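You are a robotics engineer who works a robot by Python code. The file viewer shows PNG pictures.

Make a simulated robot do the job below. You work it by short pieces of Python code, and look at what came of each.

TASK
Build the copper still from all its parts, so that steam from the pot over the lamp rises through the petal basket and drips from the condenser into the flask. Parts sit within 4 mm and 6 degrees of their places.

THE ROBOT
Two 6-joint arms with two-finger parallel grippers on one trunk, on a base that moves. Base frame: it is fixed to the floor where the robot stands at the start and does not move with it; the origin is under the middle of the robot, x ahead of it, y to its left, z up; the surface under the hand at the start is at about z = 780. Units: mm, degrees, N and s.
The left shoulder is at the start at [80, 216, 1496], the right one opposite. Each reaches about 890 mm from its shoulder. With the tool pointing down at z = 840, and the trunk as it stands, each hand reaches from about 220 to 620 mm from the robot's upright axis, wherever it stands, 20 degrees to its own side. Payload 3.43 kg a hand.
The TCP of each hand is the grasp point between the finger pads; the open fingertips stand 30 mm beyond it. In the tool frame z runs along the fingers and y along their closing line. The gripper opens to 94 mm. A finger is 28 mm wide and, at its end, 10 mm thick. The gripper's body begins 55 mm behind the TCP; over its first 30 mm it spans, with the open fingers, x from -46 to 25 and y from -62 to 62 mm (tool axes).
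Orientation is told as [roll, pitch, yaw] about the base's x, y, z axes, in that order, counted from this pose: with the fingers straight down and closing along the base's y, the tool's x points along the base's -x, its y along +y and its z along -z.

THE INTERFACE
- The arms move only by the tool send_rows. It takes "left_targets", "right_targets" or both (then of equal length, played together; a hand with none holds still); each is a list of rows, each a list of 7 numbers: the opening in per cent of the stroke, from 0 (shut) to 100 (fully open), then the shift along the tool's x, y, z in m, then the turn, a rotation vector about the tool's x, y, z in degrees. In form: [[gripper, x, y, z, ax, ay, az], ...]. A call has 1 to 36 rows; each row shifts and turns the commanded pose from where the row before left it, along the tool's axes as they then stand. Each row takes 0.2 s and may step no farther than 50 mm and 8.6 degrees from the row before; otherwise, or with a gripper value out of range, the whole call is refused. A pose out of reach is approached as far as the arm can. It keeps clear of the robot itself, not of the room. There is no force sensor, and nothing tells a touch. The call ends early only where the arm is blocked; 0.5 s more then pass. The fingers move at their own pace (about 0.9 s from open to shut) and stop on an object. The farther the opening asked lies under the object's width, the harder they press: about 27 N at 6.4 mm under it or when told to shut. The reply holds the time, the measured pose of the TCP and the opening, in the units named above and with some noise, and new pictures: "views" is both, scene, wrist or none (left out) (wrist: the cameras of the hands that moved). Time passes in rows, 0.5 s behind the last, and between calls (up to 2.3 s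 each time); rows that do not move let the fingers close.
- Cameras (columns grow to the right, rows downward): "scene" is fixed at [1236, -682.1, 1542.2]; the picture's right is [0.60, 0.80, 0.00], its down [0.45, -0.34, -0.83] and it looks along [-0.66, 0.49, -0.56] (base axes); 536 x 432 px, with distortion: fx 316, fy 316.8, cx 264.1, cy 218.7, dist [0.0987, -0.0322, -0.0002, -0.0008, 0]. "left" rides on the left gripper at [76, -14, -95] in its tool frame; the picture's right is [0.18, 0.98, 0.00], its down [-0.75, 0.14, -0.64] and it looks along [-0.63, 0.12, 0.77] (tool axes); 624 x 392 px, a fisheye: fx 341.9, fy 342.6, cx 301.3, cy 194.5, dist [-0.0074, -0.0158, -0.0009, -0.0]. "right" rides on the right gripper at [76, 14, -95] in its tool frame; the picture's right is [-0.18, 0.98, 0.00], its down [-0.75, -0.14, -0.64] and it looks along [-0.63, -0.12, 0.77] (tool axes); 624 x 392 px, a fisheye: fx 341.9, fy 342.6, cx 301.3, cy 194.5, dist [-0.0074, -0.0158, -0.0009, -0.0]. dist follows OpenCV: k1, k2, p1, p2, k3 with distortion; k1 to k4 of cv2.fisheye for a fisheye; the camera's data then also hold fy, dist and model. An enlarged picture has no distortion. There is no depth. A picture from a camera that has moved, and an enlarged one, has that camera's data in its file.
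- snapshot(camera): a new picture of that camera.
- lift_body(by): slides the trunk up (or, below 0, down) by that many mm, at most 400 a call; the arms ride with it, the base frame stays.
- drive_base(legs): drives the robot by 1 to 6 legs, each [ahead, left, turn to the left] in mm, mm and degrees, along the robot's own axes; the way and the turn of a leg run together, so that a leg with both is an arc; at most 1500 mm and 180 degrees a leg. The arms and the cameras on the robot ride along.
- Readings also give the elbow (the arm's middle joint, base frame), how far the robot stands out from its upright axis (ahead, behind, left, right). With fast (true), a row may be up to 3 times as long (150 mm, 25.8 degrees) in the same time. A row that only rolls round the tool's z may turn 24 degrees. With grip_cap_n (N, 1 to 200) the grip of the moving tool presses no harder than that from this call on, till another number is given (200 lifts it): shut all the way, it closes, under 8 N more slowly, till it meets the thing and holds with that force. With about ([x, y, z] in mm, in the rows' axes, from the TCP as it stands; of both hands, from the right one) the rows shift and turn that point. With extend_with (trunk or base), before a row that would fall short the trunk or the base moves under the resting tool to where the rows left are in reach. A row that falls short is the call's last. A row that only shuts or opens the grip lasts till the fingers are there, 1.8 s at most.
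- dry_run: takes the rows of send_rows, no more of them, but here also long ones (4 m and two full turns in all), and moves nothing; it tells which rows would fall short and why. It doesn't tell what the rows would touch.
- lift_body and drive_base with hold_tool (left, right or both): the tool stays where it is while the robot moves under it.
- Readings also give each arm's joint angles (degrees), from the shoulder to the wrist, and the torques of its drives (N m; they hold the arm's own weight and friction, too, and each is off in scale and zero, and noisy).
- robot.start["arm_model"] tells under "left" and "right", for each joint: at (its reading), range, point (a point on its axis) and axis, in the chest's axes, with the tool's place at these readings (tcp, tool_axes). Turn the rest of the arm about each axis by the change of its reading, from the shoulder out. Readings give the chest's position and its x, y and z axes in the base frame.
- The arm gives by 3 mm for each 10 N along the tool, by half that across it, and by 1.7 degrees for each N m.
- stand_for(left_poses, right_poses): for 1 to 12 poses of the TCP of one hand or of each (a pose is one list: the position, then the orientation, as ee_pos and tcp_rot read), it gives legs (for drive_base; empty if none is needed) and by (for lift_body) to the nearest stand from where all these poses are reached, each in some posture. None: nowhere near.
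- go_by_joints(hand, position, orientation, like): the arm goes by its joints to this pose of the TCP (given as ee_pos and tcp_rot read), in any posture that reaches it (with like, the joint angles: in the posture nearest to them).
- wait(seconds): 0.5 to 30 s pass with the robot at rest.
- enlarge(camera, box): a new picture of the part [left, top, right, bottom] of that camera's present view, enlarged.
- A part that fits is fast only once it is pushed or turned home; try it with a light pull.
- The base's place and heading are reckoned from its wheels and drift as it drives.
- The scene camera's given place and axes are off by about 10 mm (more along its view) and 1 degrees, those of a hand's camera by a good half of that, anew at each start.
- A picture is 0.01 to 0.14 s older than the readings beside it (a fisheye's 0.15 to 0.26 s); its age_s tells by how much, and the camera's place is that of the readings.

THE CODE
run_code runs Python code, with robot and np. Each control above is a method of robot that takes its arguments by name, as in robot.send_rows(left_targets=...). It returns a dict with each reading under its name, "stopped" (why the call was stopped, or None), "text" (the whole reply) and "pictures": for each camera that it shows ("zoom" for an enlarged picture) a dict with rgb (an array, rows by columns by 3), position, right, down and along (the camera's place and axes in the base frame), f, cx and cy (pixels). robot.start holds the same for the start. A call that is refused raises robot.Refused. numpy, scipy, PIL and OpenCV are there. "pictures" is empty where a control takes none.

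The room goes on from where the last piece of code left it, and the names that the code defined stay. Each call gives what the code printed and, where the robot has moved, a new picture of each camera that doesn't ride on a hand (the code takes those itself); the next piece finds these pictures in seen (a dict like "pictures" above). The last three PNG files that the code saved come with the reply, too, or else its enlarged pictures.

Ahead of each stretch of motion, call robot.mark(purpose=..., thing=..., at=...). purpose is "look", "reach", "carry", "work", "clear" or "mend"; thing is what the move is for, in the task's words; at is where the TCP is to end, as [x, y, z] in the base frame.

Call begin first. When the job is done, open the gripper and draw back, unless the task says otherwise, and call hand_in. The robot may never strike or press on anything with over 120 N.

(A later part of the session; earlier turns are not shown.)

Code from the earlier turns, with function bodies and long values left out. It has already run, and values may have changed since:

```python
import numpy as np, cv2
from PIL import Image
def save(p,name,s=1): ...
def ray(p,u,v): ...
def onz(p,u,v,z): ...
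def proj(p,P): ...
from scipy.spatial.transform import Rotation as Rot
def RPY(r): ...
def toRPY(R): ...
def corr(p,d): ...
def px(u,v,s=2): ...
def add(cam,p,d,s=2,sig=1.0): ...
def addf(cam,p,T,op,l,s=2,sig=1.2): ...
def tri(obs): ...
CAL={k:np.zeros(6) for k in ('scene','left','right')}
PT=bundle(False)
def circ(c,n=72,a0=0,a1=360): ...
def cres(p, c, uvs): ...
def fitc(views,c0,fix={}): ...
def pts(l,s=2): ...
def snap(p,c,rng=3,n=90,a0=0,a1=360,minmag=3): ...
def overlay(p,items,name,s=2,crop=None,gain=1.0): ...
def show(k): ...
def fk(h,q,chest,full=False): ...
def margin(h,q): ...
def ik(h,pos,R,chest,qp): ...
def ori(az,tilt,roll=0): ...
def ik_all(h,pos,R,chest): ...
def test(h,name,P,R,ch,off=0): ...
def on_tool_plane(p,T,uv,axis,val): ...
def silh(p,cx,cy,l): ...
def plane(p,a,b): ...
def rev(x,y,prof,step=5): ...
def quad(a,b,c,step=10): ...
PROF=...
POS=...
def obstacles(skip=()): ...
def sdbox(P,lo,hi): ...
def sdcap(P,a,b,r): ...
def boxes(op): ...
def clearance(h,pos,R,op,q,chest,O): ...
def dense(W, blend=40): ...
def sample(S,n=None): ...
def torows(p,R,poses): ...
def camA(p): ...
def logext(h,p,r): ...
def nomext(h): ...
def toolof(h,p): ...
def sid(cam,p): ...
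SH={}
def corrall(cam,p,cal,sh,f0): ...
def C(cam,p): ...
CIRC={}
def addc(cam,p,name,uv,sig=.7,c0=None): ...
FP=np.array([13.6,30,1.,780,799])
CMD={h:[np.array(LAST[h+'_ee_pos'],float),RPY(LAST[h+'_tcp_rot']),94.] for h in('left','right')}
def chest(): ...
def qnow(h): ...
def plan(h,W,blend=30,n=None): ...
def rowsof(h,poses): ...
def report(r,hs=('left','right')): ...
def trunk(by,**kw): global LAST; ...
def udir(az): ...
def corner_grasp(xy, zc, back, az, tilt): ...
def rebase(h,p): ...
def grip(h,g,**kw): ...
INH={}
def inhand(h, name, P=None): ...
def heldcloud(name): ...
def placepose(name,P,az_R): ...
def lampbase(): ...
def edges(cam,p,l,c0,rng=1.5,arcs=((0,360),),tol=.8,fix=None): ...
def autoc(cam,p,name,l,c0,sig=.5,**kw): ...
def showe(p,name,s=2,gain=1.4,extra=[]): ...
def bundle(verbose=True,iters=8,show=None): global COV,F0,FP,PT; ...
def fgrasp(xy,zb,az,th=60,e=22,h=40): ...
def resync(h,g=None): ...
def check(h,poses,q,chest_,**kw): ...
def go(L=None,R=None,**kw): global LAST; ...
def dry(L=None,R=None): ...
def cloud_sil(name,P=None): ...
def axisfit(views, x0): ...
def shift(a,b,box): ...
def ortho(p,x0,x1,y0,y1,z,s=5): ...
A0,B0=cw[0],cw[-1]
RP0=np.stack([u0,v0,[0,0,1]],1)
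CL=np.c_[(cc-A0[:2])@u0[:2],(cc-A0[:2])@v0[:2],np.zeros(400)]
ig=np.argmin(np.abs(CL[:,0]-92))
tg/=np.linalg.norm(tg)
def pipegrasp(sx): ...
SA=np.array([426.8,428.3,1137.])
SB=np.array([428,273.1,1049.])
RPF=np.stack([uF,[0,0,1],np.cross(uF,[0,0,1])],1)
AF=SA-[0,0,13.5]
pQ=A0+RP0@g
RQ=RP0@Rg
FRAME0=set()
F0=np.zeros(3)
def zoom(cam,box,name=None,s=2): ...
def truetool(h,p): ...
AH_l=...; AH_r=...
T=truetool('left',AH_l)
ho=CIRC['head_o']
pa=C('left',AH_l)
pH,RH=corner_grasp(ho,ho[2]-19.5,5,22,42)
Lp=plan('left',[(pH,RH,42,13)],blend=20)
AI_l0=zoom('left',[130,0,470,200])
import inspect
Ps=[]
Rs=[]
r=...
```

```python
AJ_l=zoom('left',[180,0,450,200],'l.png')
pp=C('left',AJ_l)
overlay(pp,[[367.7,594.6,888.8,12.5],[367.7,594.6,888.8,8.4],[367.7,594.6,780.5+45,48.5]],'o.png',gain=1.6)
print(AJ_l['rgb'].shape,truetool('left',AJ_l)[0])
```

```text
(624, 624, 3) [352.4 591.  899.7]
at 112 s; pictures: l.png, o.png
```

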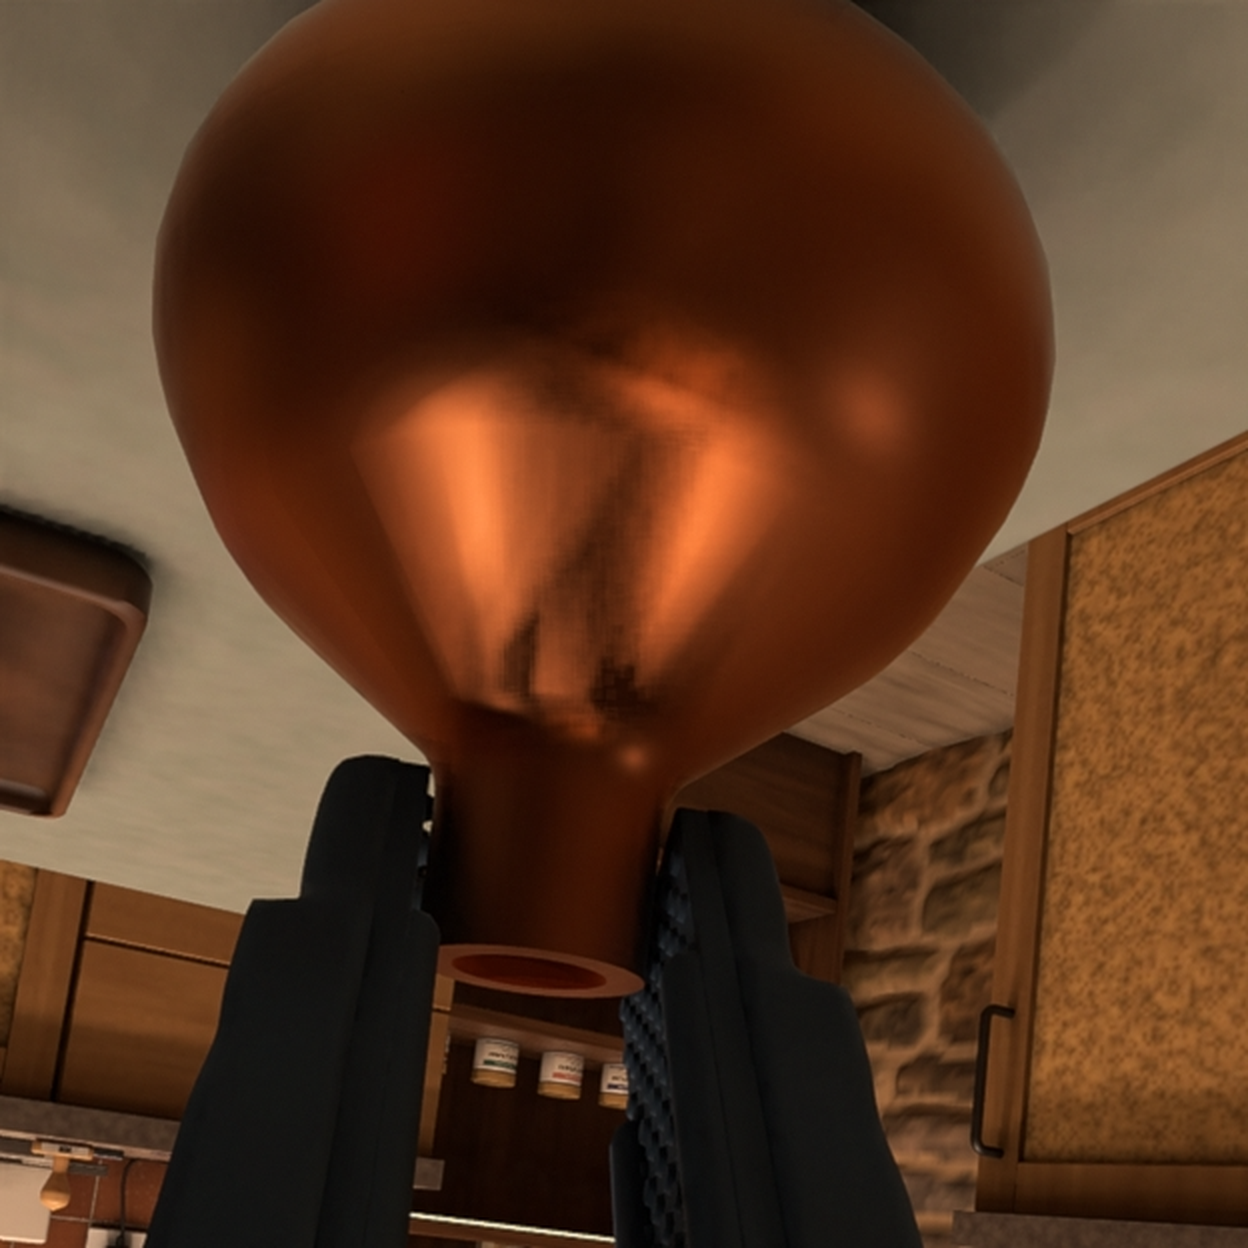

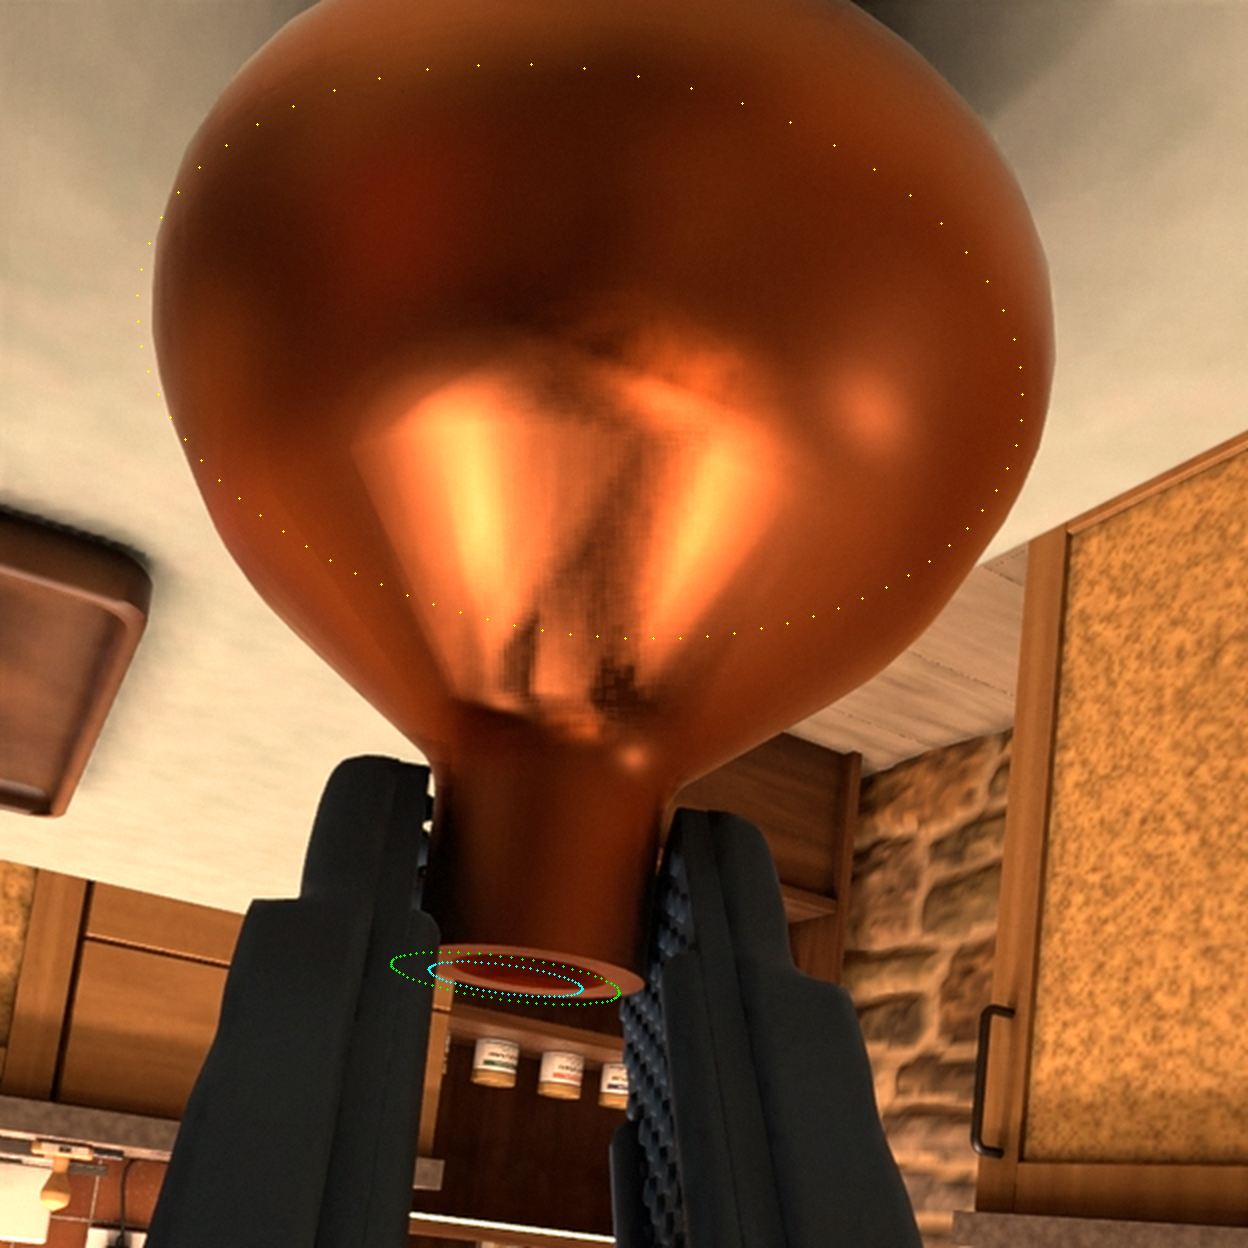

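```python
Pt,Rt=truetool('left',AJ_l)
# ring centre from the inner ellipse's ends
o,d1=ray(pp,*px(453,961));_,d2=ray(pp,*px(606,980))
d1/=np.linalg.norm(d1);d2/=np.linalg.norm(d2);ang=np.arccos(d1@d2);dm=(d1+d2)/np.linalg.norm(d1+d2)
Xr=o+dm*8.4/np.sin(ang/2);print(Xr,Rt.T@(Xr-Pt),CMD['left'][1].T@(np.array([367.7,594.6,887.8])-CMD['left'][0]))
t_,Rr=inhand('left','head',np.array(POS['head'])+[0,0,.3]);INH['head']=(t_*[1,0,1],Rr);hc=heldcloud('head');print(INH['head'][0])
print(POS)
```

```text
[366.7 596.9 887.4] [-3.1  0.2 19.5] [-3.   0.  18.9]
[69.2 -0.  99.1]
{'lamp': [np.float64(425.99010274872285), np.float64(427.9588595568497), np.float64(797.985984160431)], 'flask': [np.float64(427.6933068172056), np.float64(273.18410065819546), np.float64(797.985984160431)], 'pot': [np.float64(425.99010274872285), np.float64(427.9588595568497), 872], 'col': [np.float64(426.8136801695555), np.float64(428.254654528373), 959.2], 'bas': [np.float64(426.8136801695555), np.float64(428.254654528373), 974.7], 'head': [np.float64(367.71268895275097), np.float64(594.598391749095), np.float64(779.5151976860343)], 'con': [np.float64(427.75985536109874), np.float64(273.1272658041719), 899.6]}
at 112 s; pictures: none, as the robot has not moved
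```

```python
CX=np.array([426.8,428.3])
RHf=ori(0,42)
def hp(x,y,z,az): 
    R=ori(az,42);return placepose('head',[x,y,z],R),R
W=[(*hp(367.7,596,830,22),0,35),(*hp(378,575,1000,17),0,47),(*hp(400,515,1082,9),0,45),(*hp(*CX,1084,0),0,35),(*hp(*CX,1053,0),0,18)]
L=plan('left',W,30)
check('left',L,qnow('left'),chest(),skip=['head'],held=(25,hc),thr=40)
dry(L=L)
print([np.round(p+R@INH['head'][0]) for p,R,g in L])
```

```text
left 14 rows; joint margin 7 (8, array([  9.,  -1.,   0., 140.,   1., -98.,  -1.])) max step 8 end q [ -2.  -1.   0. 135.  -2. -92.   2.] 
    {'held-col': (10.8, '', 13), 'held-bas': (17.5, '', 13)}
    mast dist (193, 2, 'upper')
every row is in reach
[array([368., 595., 790.]), array([368., 595., 820.]), array([370., 592., 859.]), array([372., 587., 903.]), array([375., 582., 947.]), array([378., 574., 989.]), array([ 385.,  556., 1026.]), array([ 394.,  532., 1059.]), array([ 403.,  504., 1080.]), array([ 413.,  473., 1083.]), array([ 422.,  443., 1083.]), array([ 427.,  429., 1074.]), array([ 427.,  428., 1059.]), array([ 427.,  428., 1053.])]
at 112 s; pictures: scene
```

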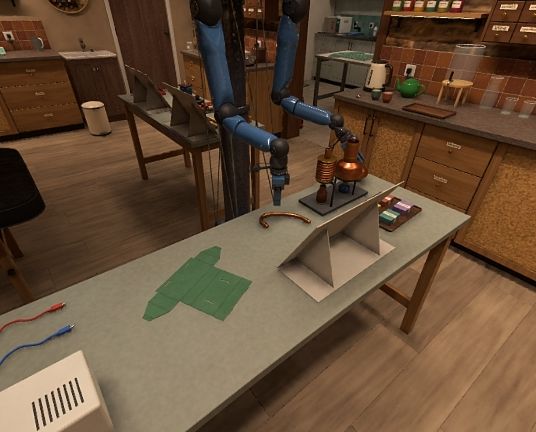

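```python
W=[(*hp(367.7,596,830,22),0,35),(*hp(392,585,1000,18),0,47),(*hp(418,520,1084,10),0,45),(*hp(*CX,1086,0),0,33),(*hp(*CX,1053,0),0,15)]
L=plan('left',W,30)
q=check('left',L,qnow('left'),chest(),skip=['head'],held=(25,hc),thr=40)
assert q is not None
robot.mark(purpose='carry',thing='onion head',at=[float(v) for v in hp(*CX,1028.8,0)[0]])
r=go(L=L)
AK_s=zoom('scene',[320,115,385,180],'s.png')
AK_l=zoom('left',[180,0,450,200],'l.png')
r2=robot.snapshot(camera='left');AK_f=r2['pictures']['left'];FRAME0.add(sid('left',AK_f)); Image.fromarray(AK_f['rgb']).resize((1248,784),Image.LANCZOS).save('f.png')
print(truetool('left',AK_l)[0],CMD['left'][0])
```

```text
left 14 rows; joint margin 9 (9, array([  3.,   2.,   0., 138.,  -1., -99.,   1.])) max step 9 end q [ -2.  -1.   0. 135.  -2. -92.   2.] 
    {'held-col': (10.8, '', 13), 'held-bas': (17.5, '', 13)}
    mast dist (194, 1, 'upper')
t 116.1 stopped None
left [ 412.1  428.9 1172.5] err [ 0.2  0.6 -0.5] rot err [-0.1 -0.3  0.2] open 25.3 q [ -2.  -2.   0. 135.  -2. -91.   2.] tq [-1.02, 8.32, 0.12, 5.44, -0.03, 1.09, -0.19]
chest [-89.5, 224.1, 1496.3]
[ 410.4  430.  1173.1] [ 411.9  428.3 1173. ]
at 116 s; pictures: scene, s.png, l.png, f.png
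```

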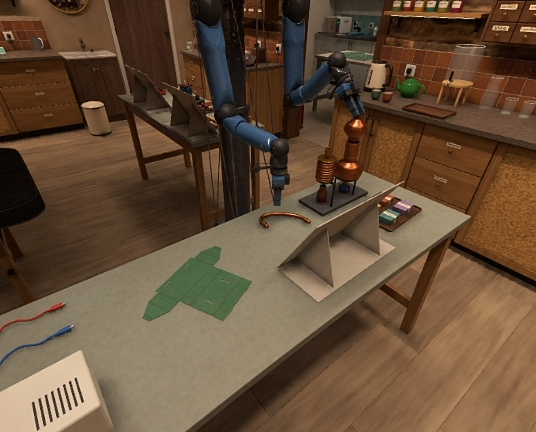

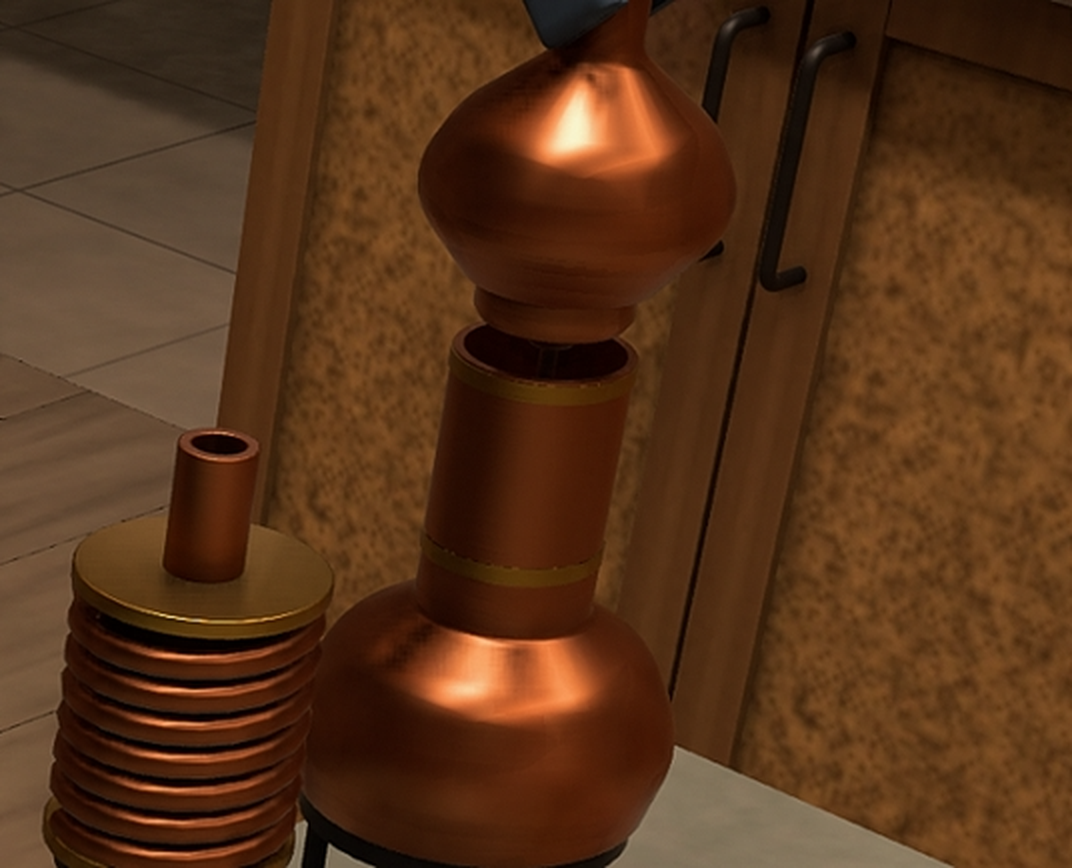

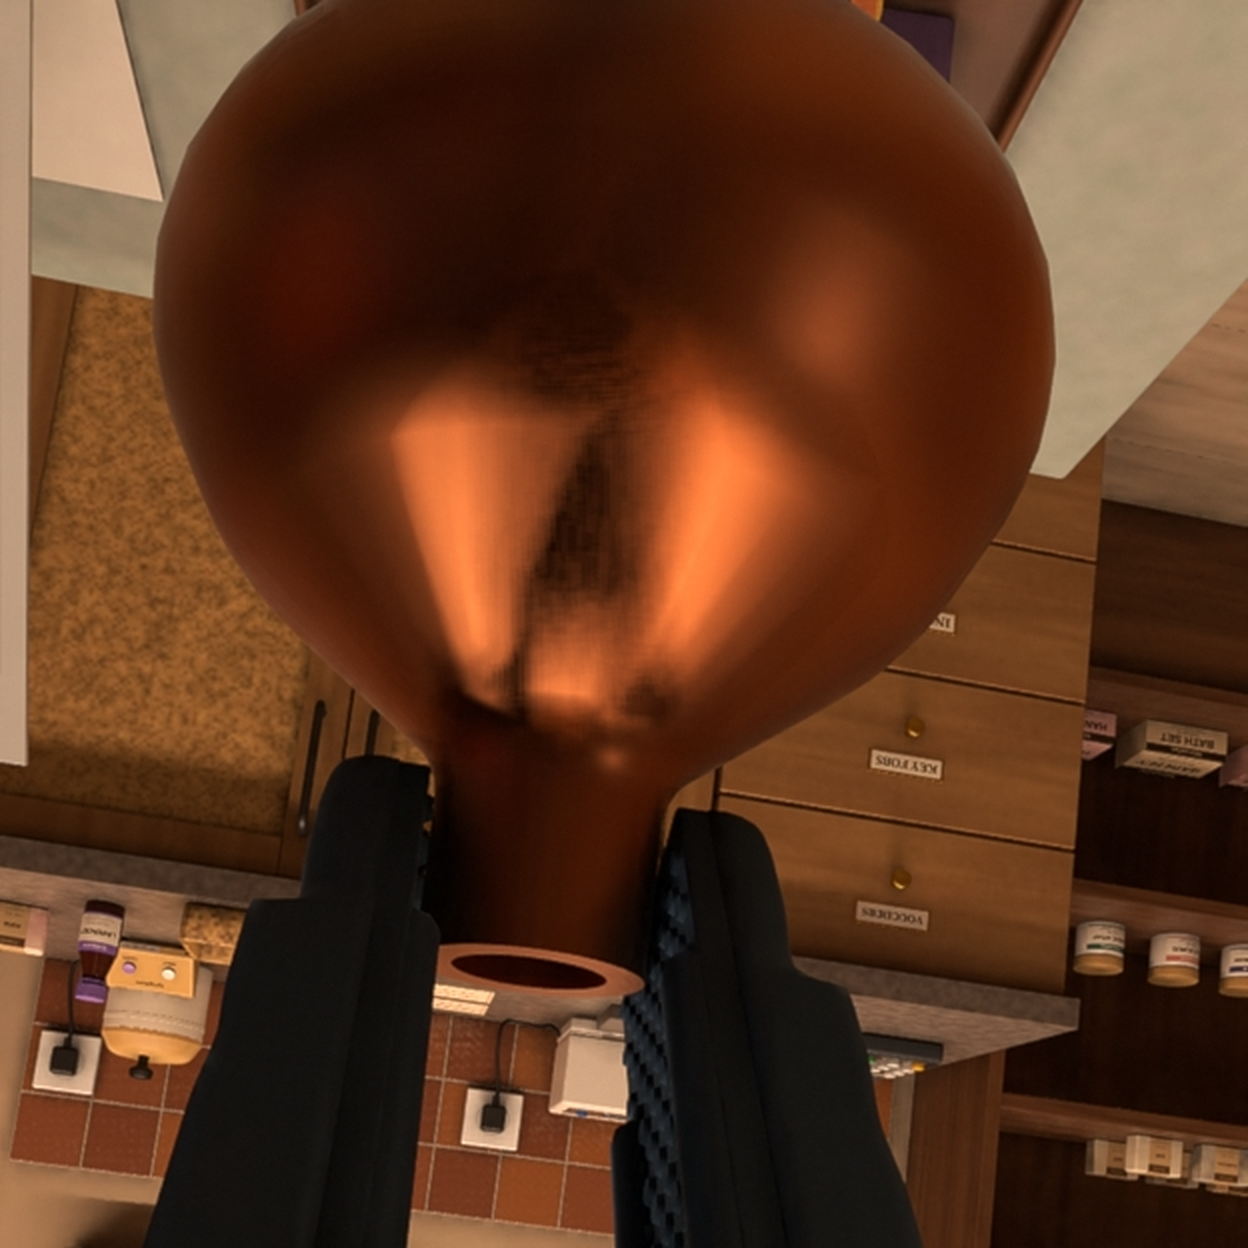

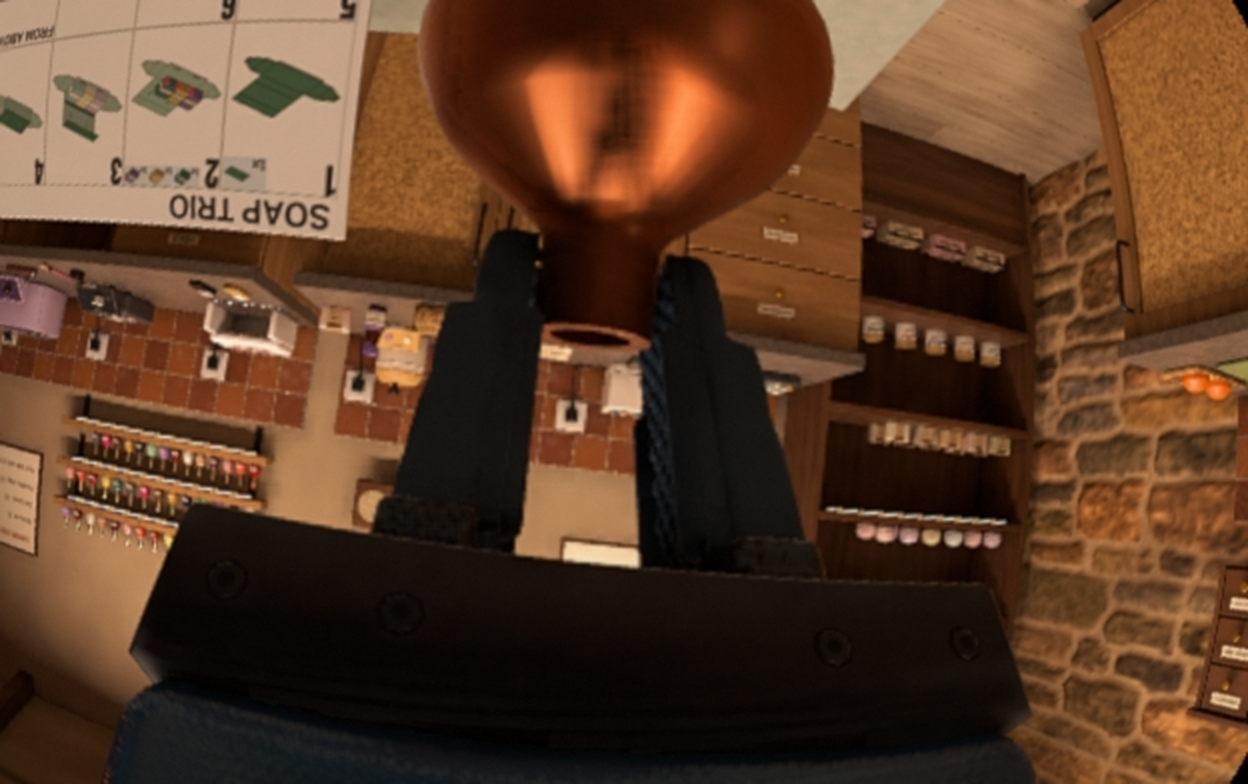

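```python
ps=C('scene',AK_s)
im=np.clip(AK_s['rgb'].astype(float)*2,0,255).astype(np.uint8)
Image.fromarray(im).crop((200,120,340,220)).resize((1120,800),Image.LANCZOS).save('c.png')
e,c=edges('scene',AK_s,[(452,348),(470,371),(540,390),(600,388),(638,362)],[426.8,428.3,1042.3,29.4],arcs=((-150,40),));print('col outer',c,len(e))
e2,c2=edges('scene',AK_s,[(463,346),(490,369),(545,380),(600,377),(627,359)],[426.8,428.3,1042.3,25.8],arcs=((-150,40),));print('col inner',c2,len(e2))
overlay(ps,[[426.8,428.3,1042.3,29.4],[426.8,428.3,1053,24],[426.8,428.3,1066.5,24.5],[426.8,428.3,1098,48.5],[428,273.1,1049,12.5]],'o.png',s=4,crop=(700,400,1600,1000),gain=1.8)
```

```text
col outer [ 428.3  425.6 1042.3   29.5] 17
col inner [ 426.7  428.3 1042.3   25.8] 23
at 116 s; pictures: c.png, o.png
```

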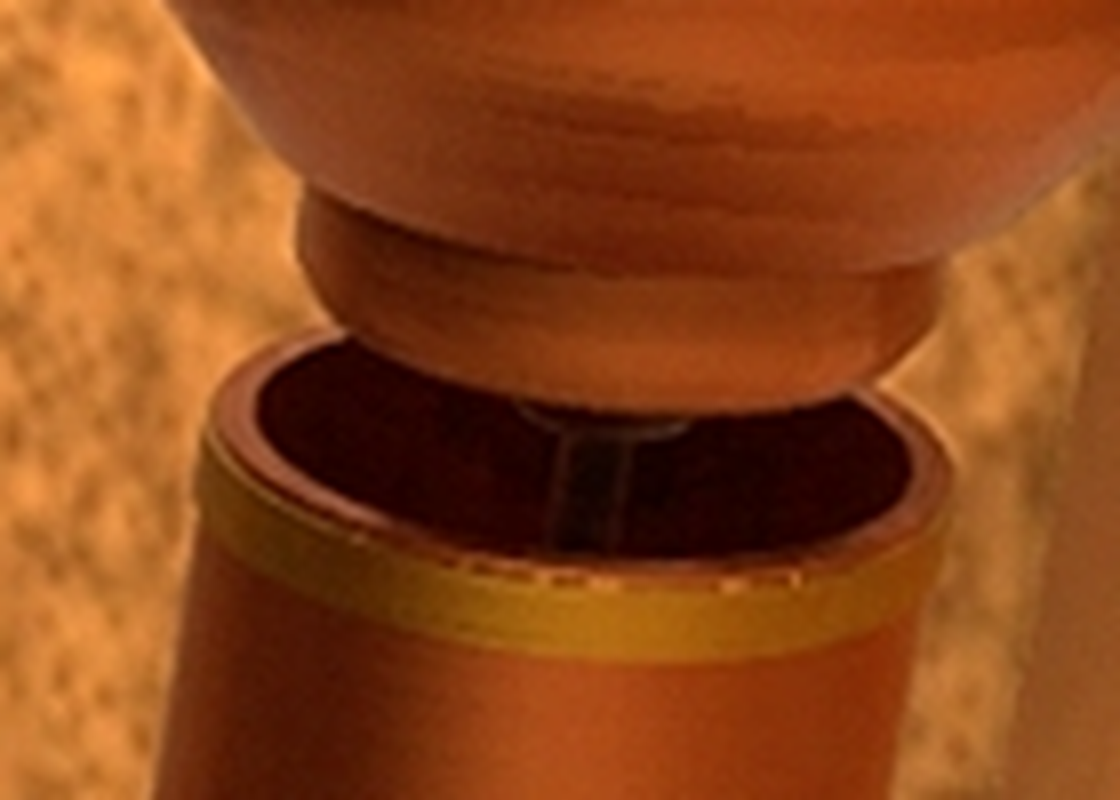

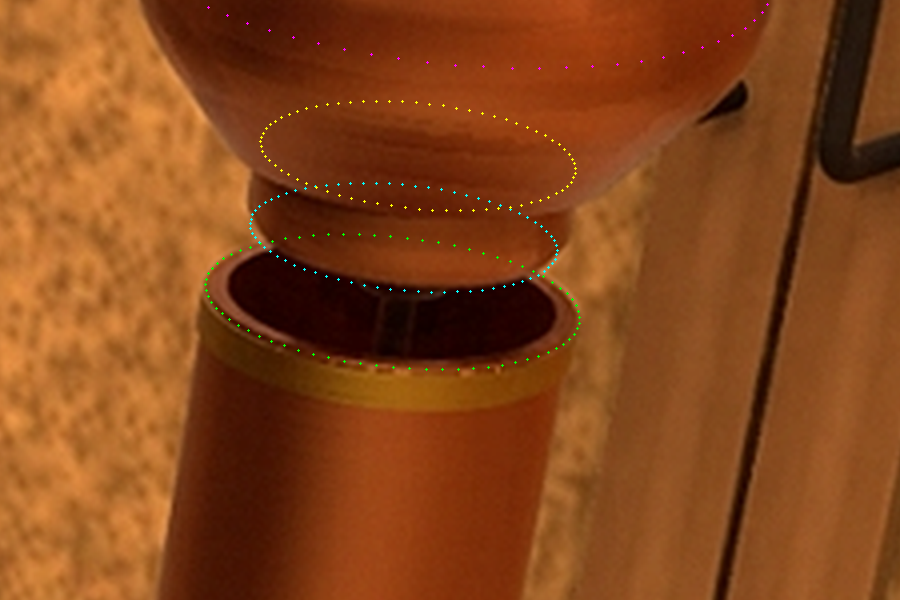

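```python
c8=lambda u,v:(400+u/4,240+v/4)
print('spigot',silh(ps,*CX,[c8(297,235),c8(942,292)]))
print('column',silh(ps,*CX,[c8(157,780),c8(902,720),c8(198,480),c8(951,520)]))
print('bulb',silh(ps,*CX,[(418,180),(737,195)]))
print(fitc([(ps,pts([c8(350,335),c8(420,370),c8(500,393),c8(600,409),c8(700,415),c8(790,408),c8(860,388)]))],[426.8,428.3,1053,23],{2:1053,3:23}))
# robot's own estimate
Pt,Rt=truetool('left',AK_l);print(Pt+Rt@INH['head'][0], np.degrees(np.arccos((Rt@INH['head'][1])[2,2])),(Rt@INH['head'][1])[:,2]*100)
Rr_=RPY(r['left_tcp_rot']);print(np.array(r['left_ee_pos'])+Rr_@INH['head'][0]+[F0[0],F0[1],0])
print(PT.keys())
```

```text
spigot [(24.8, 1056.7), (25.5, 1057.8)]
column [(28.7, 1010.1), (28.6, 1022.3), (29.4, 1035.7), (29.5, 1039.3)]
bulb [(48.0, 1093.5), (49.1, 1099.1)]
(array([ 426.7,  429.2, 1053. ,   23. ]), 0.1143399124293116)
[ 425.8  429.9 1053.2] 0.2760765794199786 [ -0.5   0.2 100. ]
[ 426.1  428.3 1052.6]
dict_keys(['bd', 'cA', 'cB', 'cC', 'cD', 'cE', 'cF', 'cG', 'cH', 'cI', 'cJ', 'cK', 'cL', 'cM', 'fl', 'knob', 'p1', 'p2', 'p3', 'p4', 'post', 'sA', 'sB', 'tc', 'wick'])
at 116 s; pictures: none, as the robot has not moved
```

```python
tq0=np.array(r['left_joint torques'])
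p0=CMD['left'][0].copy();R_=CMD['left'][1]
d=np.array([.3,-.9,0])
L=plan('left',[(p0+d+[0,0,-7],R_,0,9),(p0+d+[0,0,-18],R_,0,6)],15)
print(len(L))
r=go(L=L)
AL_s=zoom('scene',[320,115,385,180],'s.png')
AL_l=zoom('left',[180,0,450,200],'l.png')
print(np.array(r['left_joint torques'])-tq0, np.abs(AL_l['rgb'][430:520,200:340].astype(float)-AK_l['rgb'][430:520,200:340]).mean())
```

```text
4
t 117.1 stopped None
left [ 413.3  427.  1155.2] err [ 1.1 -0.4  0.2] rot err [-0.1 -0.3  0.2] open 25.3 q [ -2.  -3.   0. 133.  -2. -88.   2.] tq [0.18, 7.61, -0.18, 6.52, 0.09, 1.19, -0.21]
chest [-89.5, 224.3, 1496.3]
[ 1.2 -0.7 -0.3  1.1  0.1  0.1 -0. ] 9.138597883597884
at 117 s; pictures: scene, s.png, l.png
```

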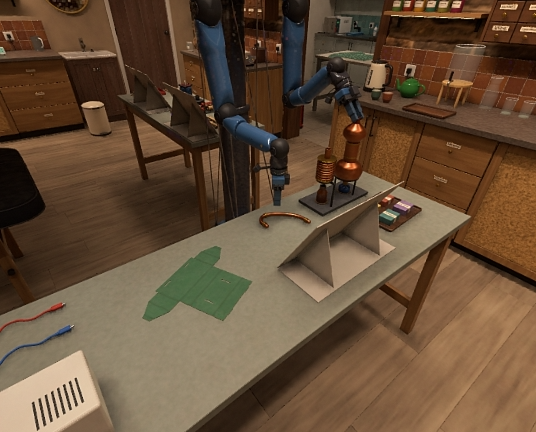

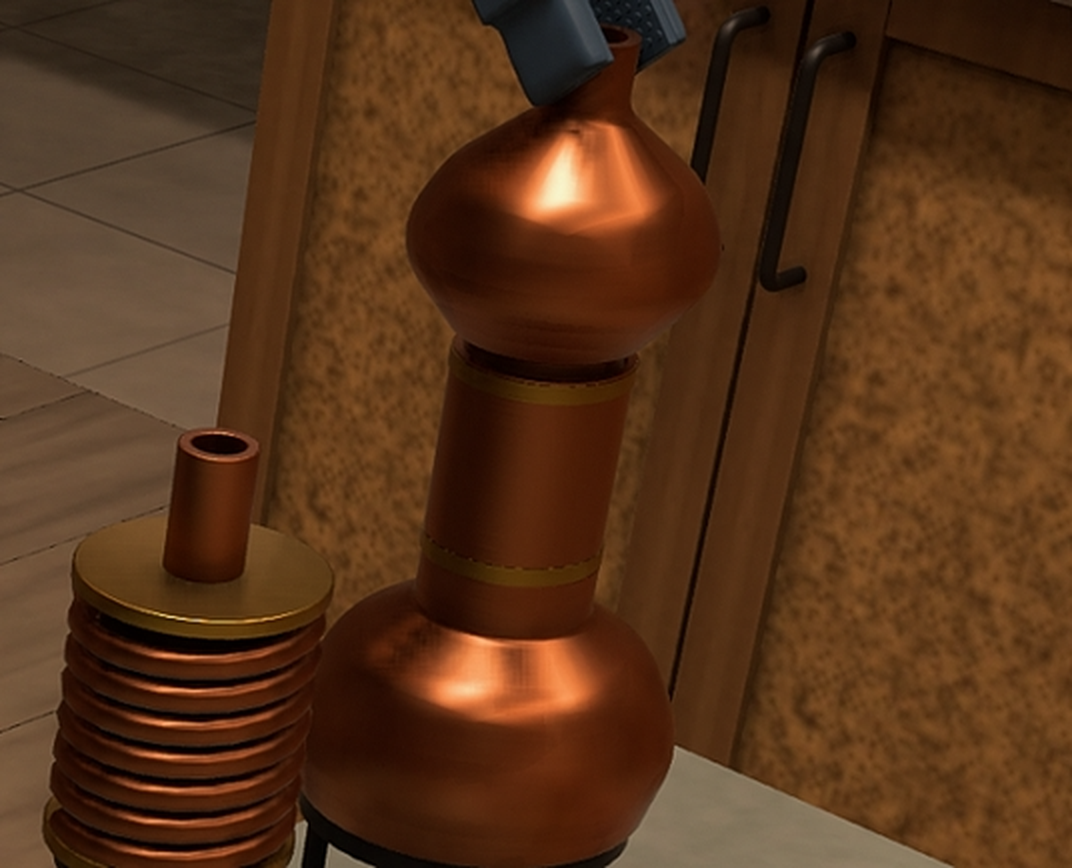

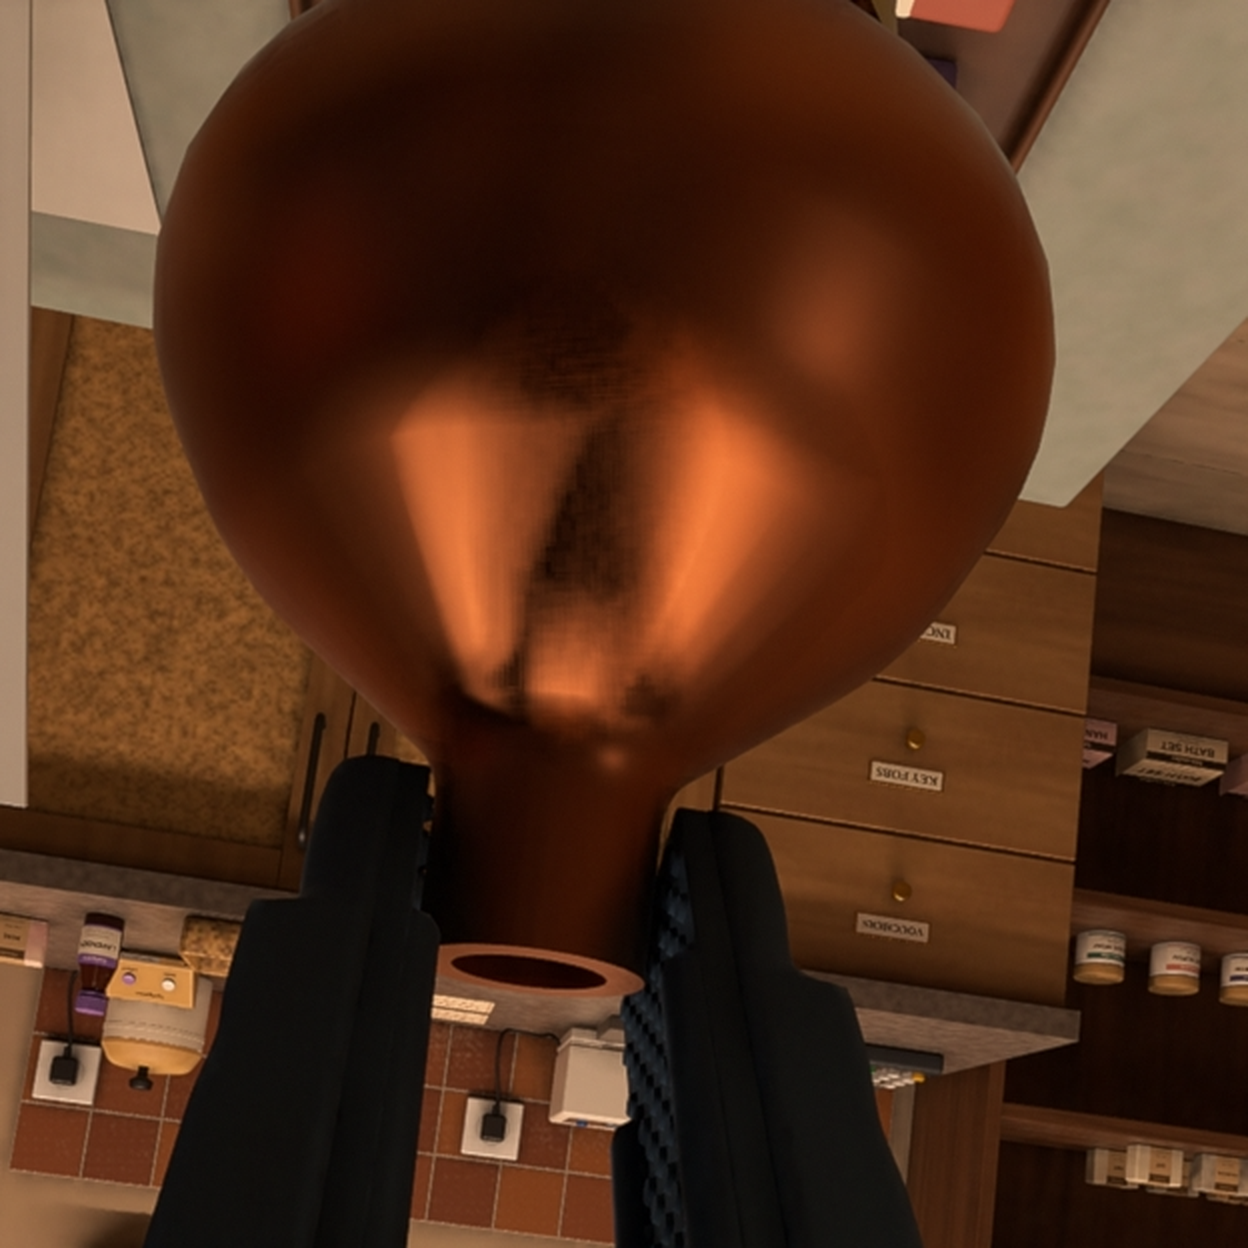

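```python
tq0=np.array(r['left_joint torques'])
p0=CMD['left'][0].copy()
L=plan('left',[(p0+[0,0,-7.8],R_,0,5)],10)
print(len(L))
r=go(L=L)
AM_s=zoom('scene',[320,115,385,180],'s.png')
AM_l=zoom('left',[180,0,450,200],'l.png')
print(np.array(r['left_joint torques'])-tq0)
```

```text
2
t 117.8 stopped None
left [ 413.1  427.1 1148.2] err [ 0.9 -0.3  1. ] rot err [-0.1 -0.3  0.2] open 25.3 q [ -2.  -4.   0. 133.  -2. -86.   2.] tq [-0.02, 6.2, 0.07, 5.93, 0.0, 1.1, -0.17]
chest [-89.6, 224.2, 1496.3]
[-0.2 -1.4  0.2 -0.6 -0.1 -0.1  0. ]
at 118 s; pictures: scene, s.png, l.png
```

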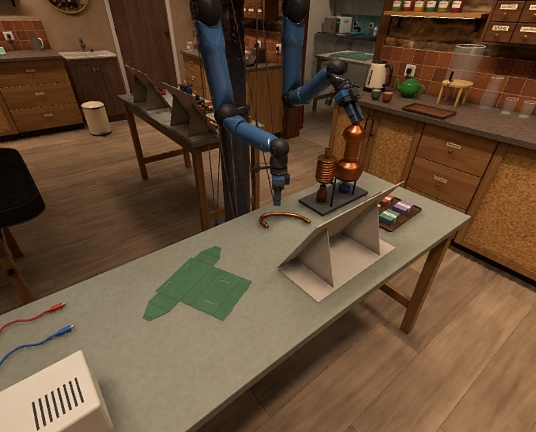

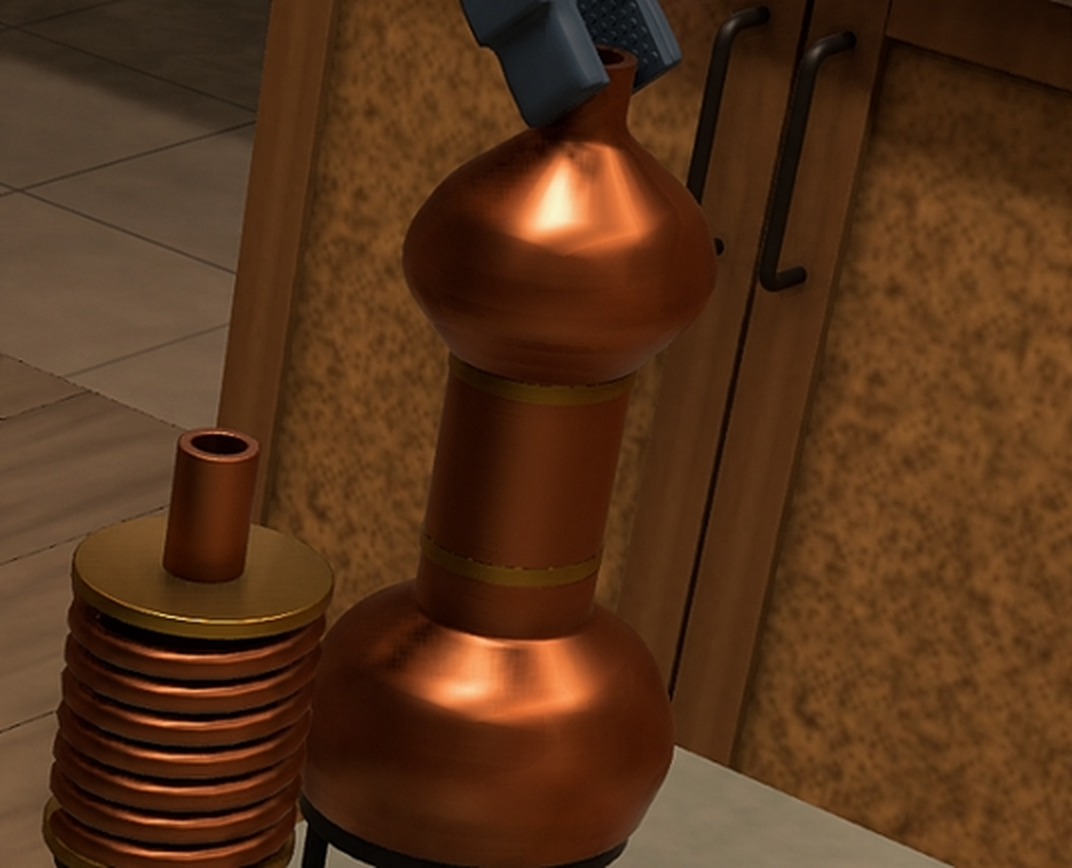

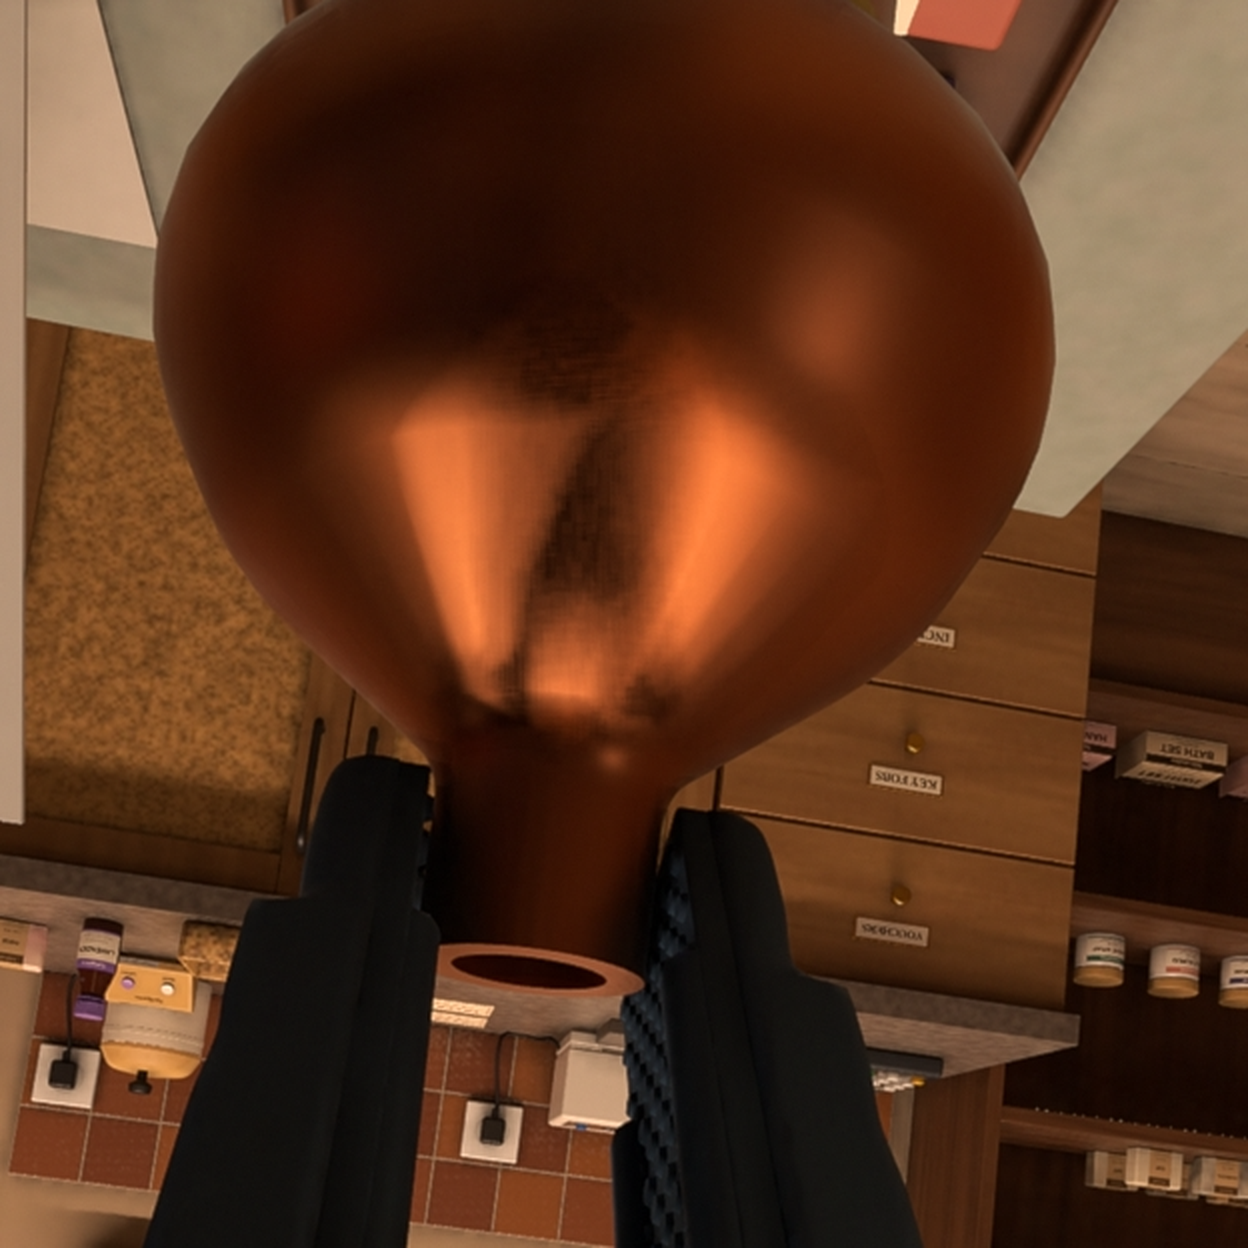

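```python
POS['head']=[426.8,428.3,1028.5]
p0=CMD['left'][0].copy();R_=CMD['left'][1]
for pk,az,tl in [((350,610,1130),-10,42),((360,620,1120),-15,42),((370,620,1130),-20,42),((380,640,1130),-25,45)]:
    W=[(p0,R_,46,2),(p0-R_[:,2]*42,R_,50,25),(np.array([375,520,1180]),ori(az*.4,tl),50,45),(np.array(pk,float),ori(az,tl),50,45)]
    c=CMD['left'];L=sample(dense([(c[0],c[1],46,0)]+W[1:],30))
    q=check('left',L,qnow('left'),chest(),thr=40)
print(A0,B0,RP0,RPF,AF,SA,SB,ig,tg,pQ,RQ,CL[::max(1,len(CL)//20)])
```

```text
left 8 rows; joint margin 7 (2, array([  2.,  -5.,   0., 140.,   2., -93.,  -2.])) max step 10 end q [ 41.  -4.   0. 128.  31. -94. -40.] 
    {'head': (9.6, 'tip+', 0)}
    mast dist (230, 7, 'upper')
left 8 rows; joint margin 7 (2, array([  3.,  -5.,   0., 140.,   3., -93.,  -3.])) max step 11 end q [ 42.  -1.   0. 123.  34. -95. -46.] 
    {'head': (9.6, 'tip+', 0)}
    mast dist (230, 7, 'upper')
left 8 rows; joint margin 7 (2, array([  3.,  -5.,   0., 140.,   3., -93.,  -4.])) max step 11 end q [ 42.   3.   0. 121.  37. -99. -48.] 
    {'head': (9.6, 'tip+', 0)}
    mast dist (230, 7, 'upper')
left 9 rows; joint margin 7 (3, array([ 12.,  -6.,   0., 140.,  13., -92., -13.])) max step 11 end q [  45.    6.    0.  115.   42. -100.  -54.] 
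    {'head': (9.6, 'tip+', 0)}
    mast dist (230, 8, 'upper')
[428.4 -34.7 789. ] [508.4 124.5 789. ] [[-0. -1.  0.]
 [ 1. -0.  0.]
 [ 0.  0.  1.]] [[ 0.  0. -1.]
 [-1.  0. -0.]
 [-0.  1.  0.]] [ 426.8  428.3 1123.5] [ 426.8  428.3 1137. ] [ 428.   273.1 1049. ] 197 [ 0.7 -0.7  0. ] [378.1  55.1 812.3] [[-0.6 -0.8  0. ]
 [-0.8  0.6  0. ]
 [ 0.   0.  -1. ]] [[  0.   -0.    0. ]
 [  0.   15.3   0. ]
 [ -0.5  30.8   0. ]
 [  2.9  45.4   0. ]
 [ 12.1  58.    0. ]
 [ 24.8  66.8   0. ]
 [ 39.5  70.    0. ]
 [ 54.7  68.4   0. ]
 [ 69.   62.8   0. ]
 [ 82.   54.4   0. ]
 [ 93.8  44.4   0. ]
 [104.8  33.9   0. ]
 [115.6  23.2   0. ]
 [126.2  11.9   0. ]
 [136.1  -0.2   0. ]
 [144.2 -13.2   0. ]
 [149.8 -27.3   0. ]
 [153.2 -42.2   0. ]
 [154.9 -57.5   0. ]
 [155.3 -73.    0. ]]
at 118 s; pictures: none, as the robot has not moved
```

```python
W=[(p0+[-18,0,38],R_,50,22),(np.array([385,520,1182.]),ori(-6,42),50,42),(np.array([365,620,1125.]),ori(-15,42),50,45)]
c=CMD['left'];L=sample(dense([(c[0],c[1],48,0)]+W,30))
q=check('left',L,qnow('left'),chest(),thr=40)
assert q is not None
robot.mark(purpose='clear',thing='onion head',at=[365,620,1125])
grip('left',48)
r=go(L=L)
AN_s=zoom('scene',[310,108,390,188],'s.png')
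r2=robot.snapshot(camera='left');AN_f=r2['pictures']['left'];FRAME0.add(sid('left',AN_f)); Image.fromarray(AN_f['rgb']).resize((1248,784),Image.LANCZOS).save('f.png')
AN_r=zoom('right',[150,0,480,260],'r.png')
```

```text
left 9 rows; joint margin 8 (3, array([  8.,  -3.,   0., 139.,   7., -95.,  -7.])) max step 9 end q [ 42.   0.   0. 123.  34. -96. -45.] 
    {'head': (10.2, 'tip+', 0)}
    mast dist (230, 8, 'upper')
t 118.5 stopped None
left [ 413.4  427.1 1147.9] err [ 1.2 -0.3  0.7] rot err [-0.1 -0.5  0.2] open 48.3 q [ -2.  -4.   0. 132.  -2. -86.   2.] tq [-0.3, 6.53, -0.2, 4.76, 0.16, 1.09, -0.27]
chest [-89.6, 224.2, 1496.3]
t 120.9 stopped None
left [ 366.2  620.  1125.5] err [1.2 0.  0.5] rot err [-0.1  0.  -0.1] open 50.3 q [ 42.   0.   0. 123.  34. -96. -44.] tq [-1.23, 7.09, -0.05, 5.53, 0.57, 0.75, -0.11]
chest [-89.7, 223.9, 1496.3]
at 121 s; pictures: scene, s.png, f.png, r.png
```

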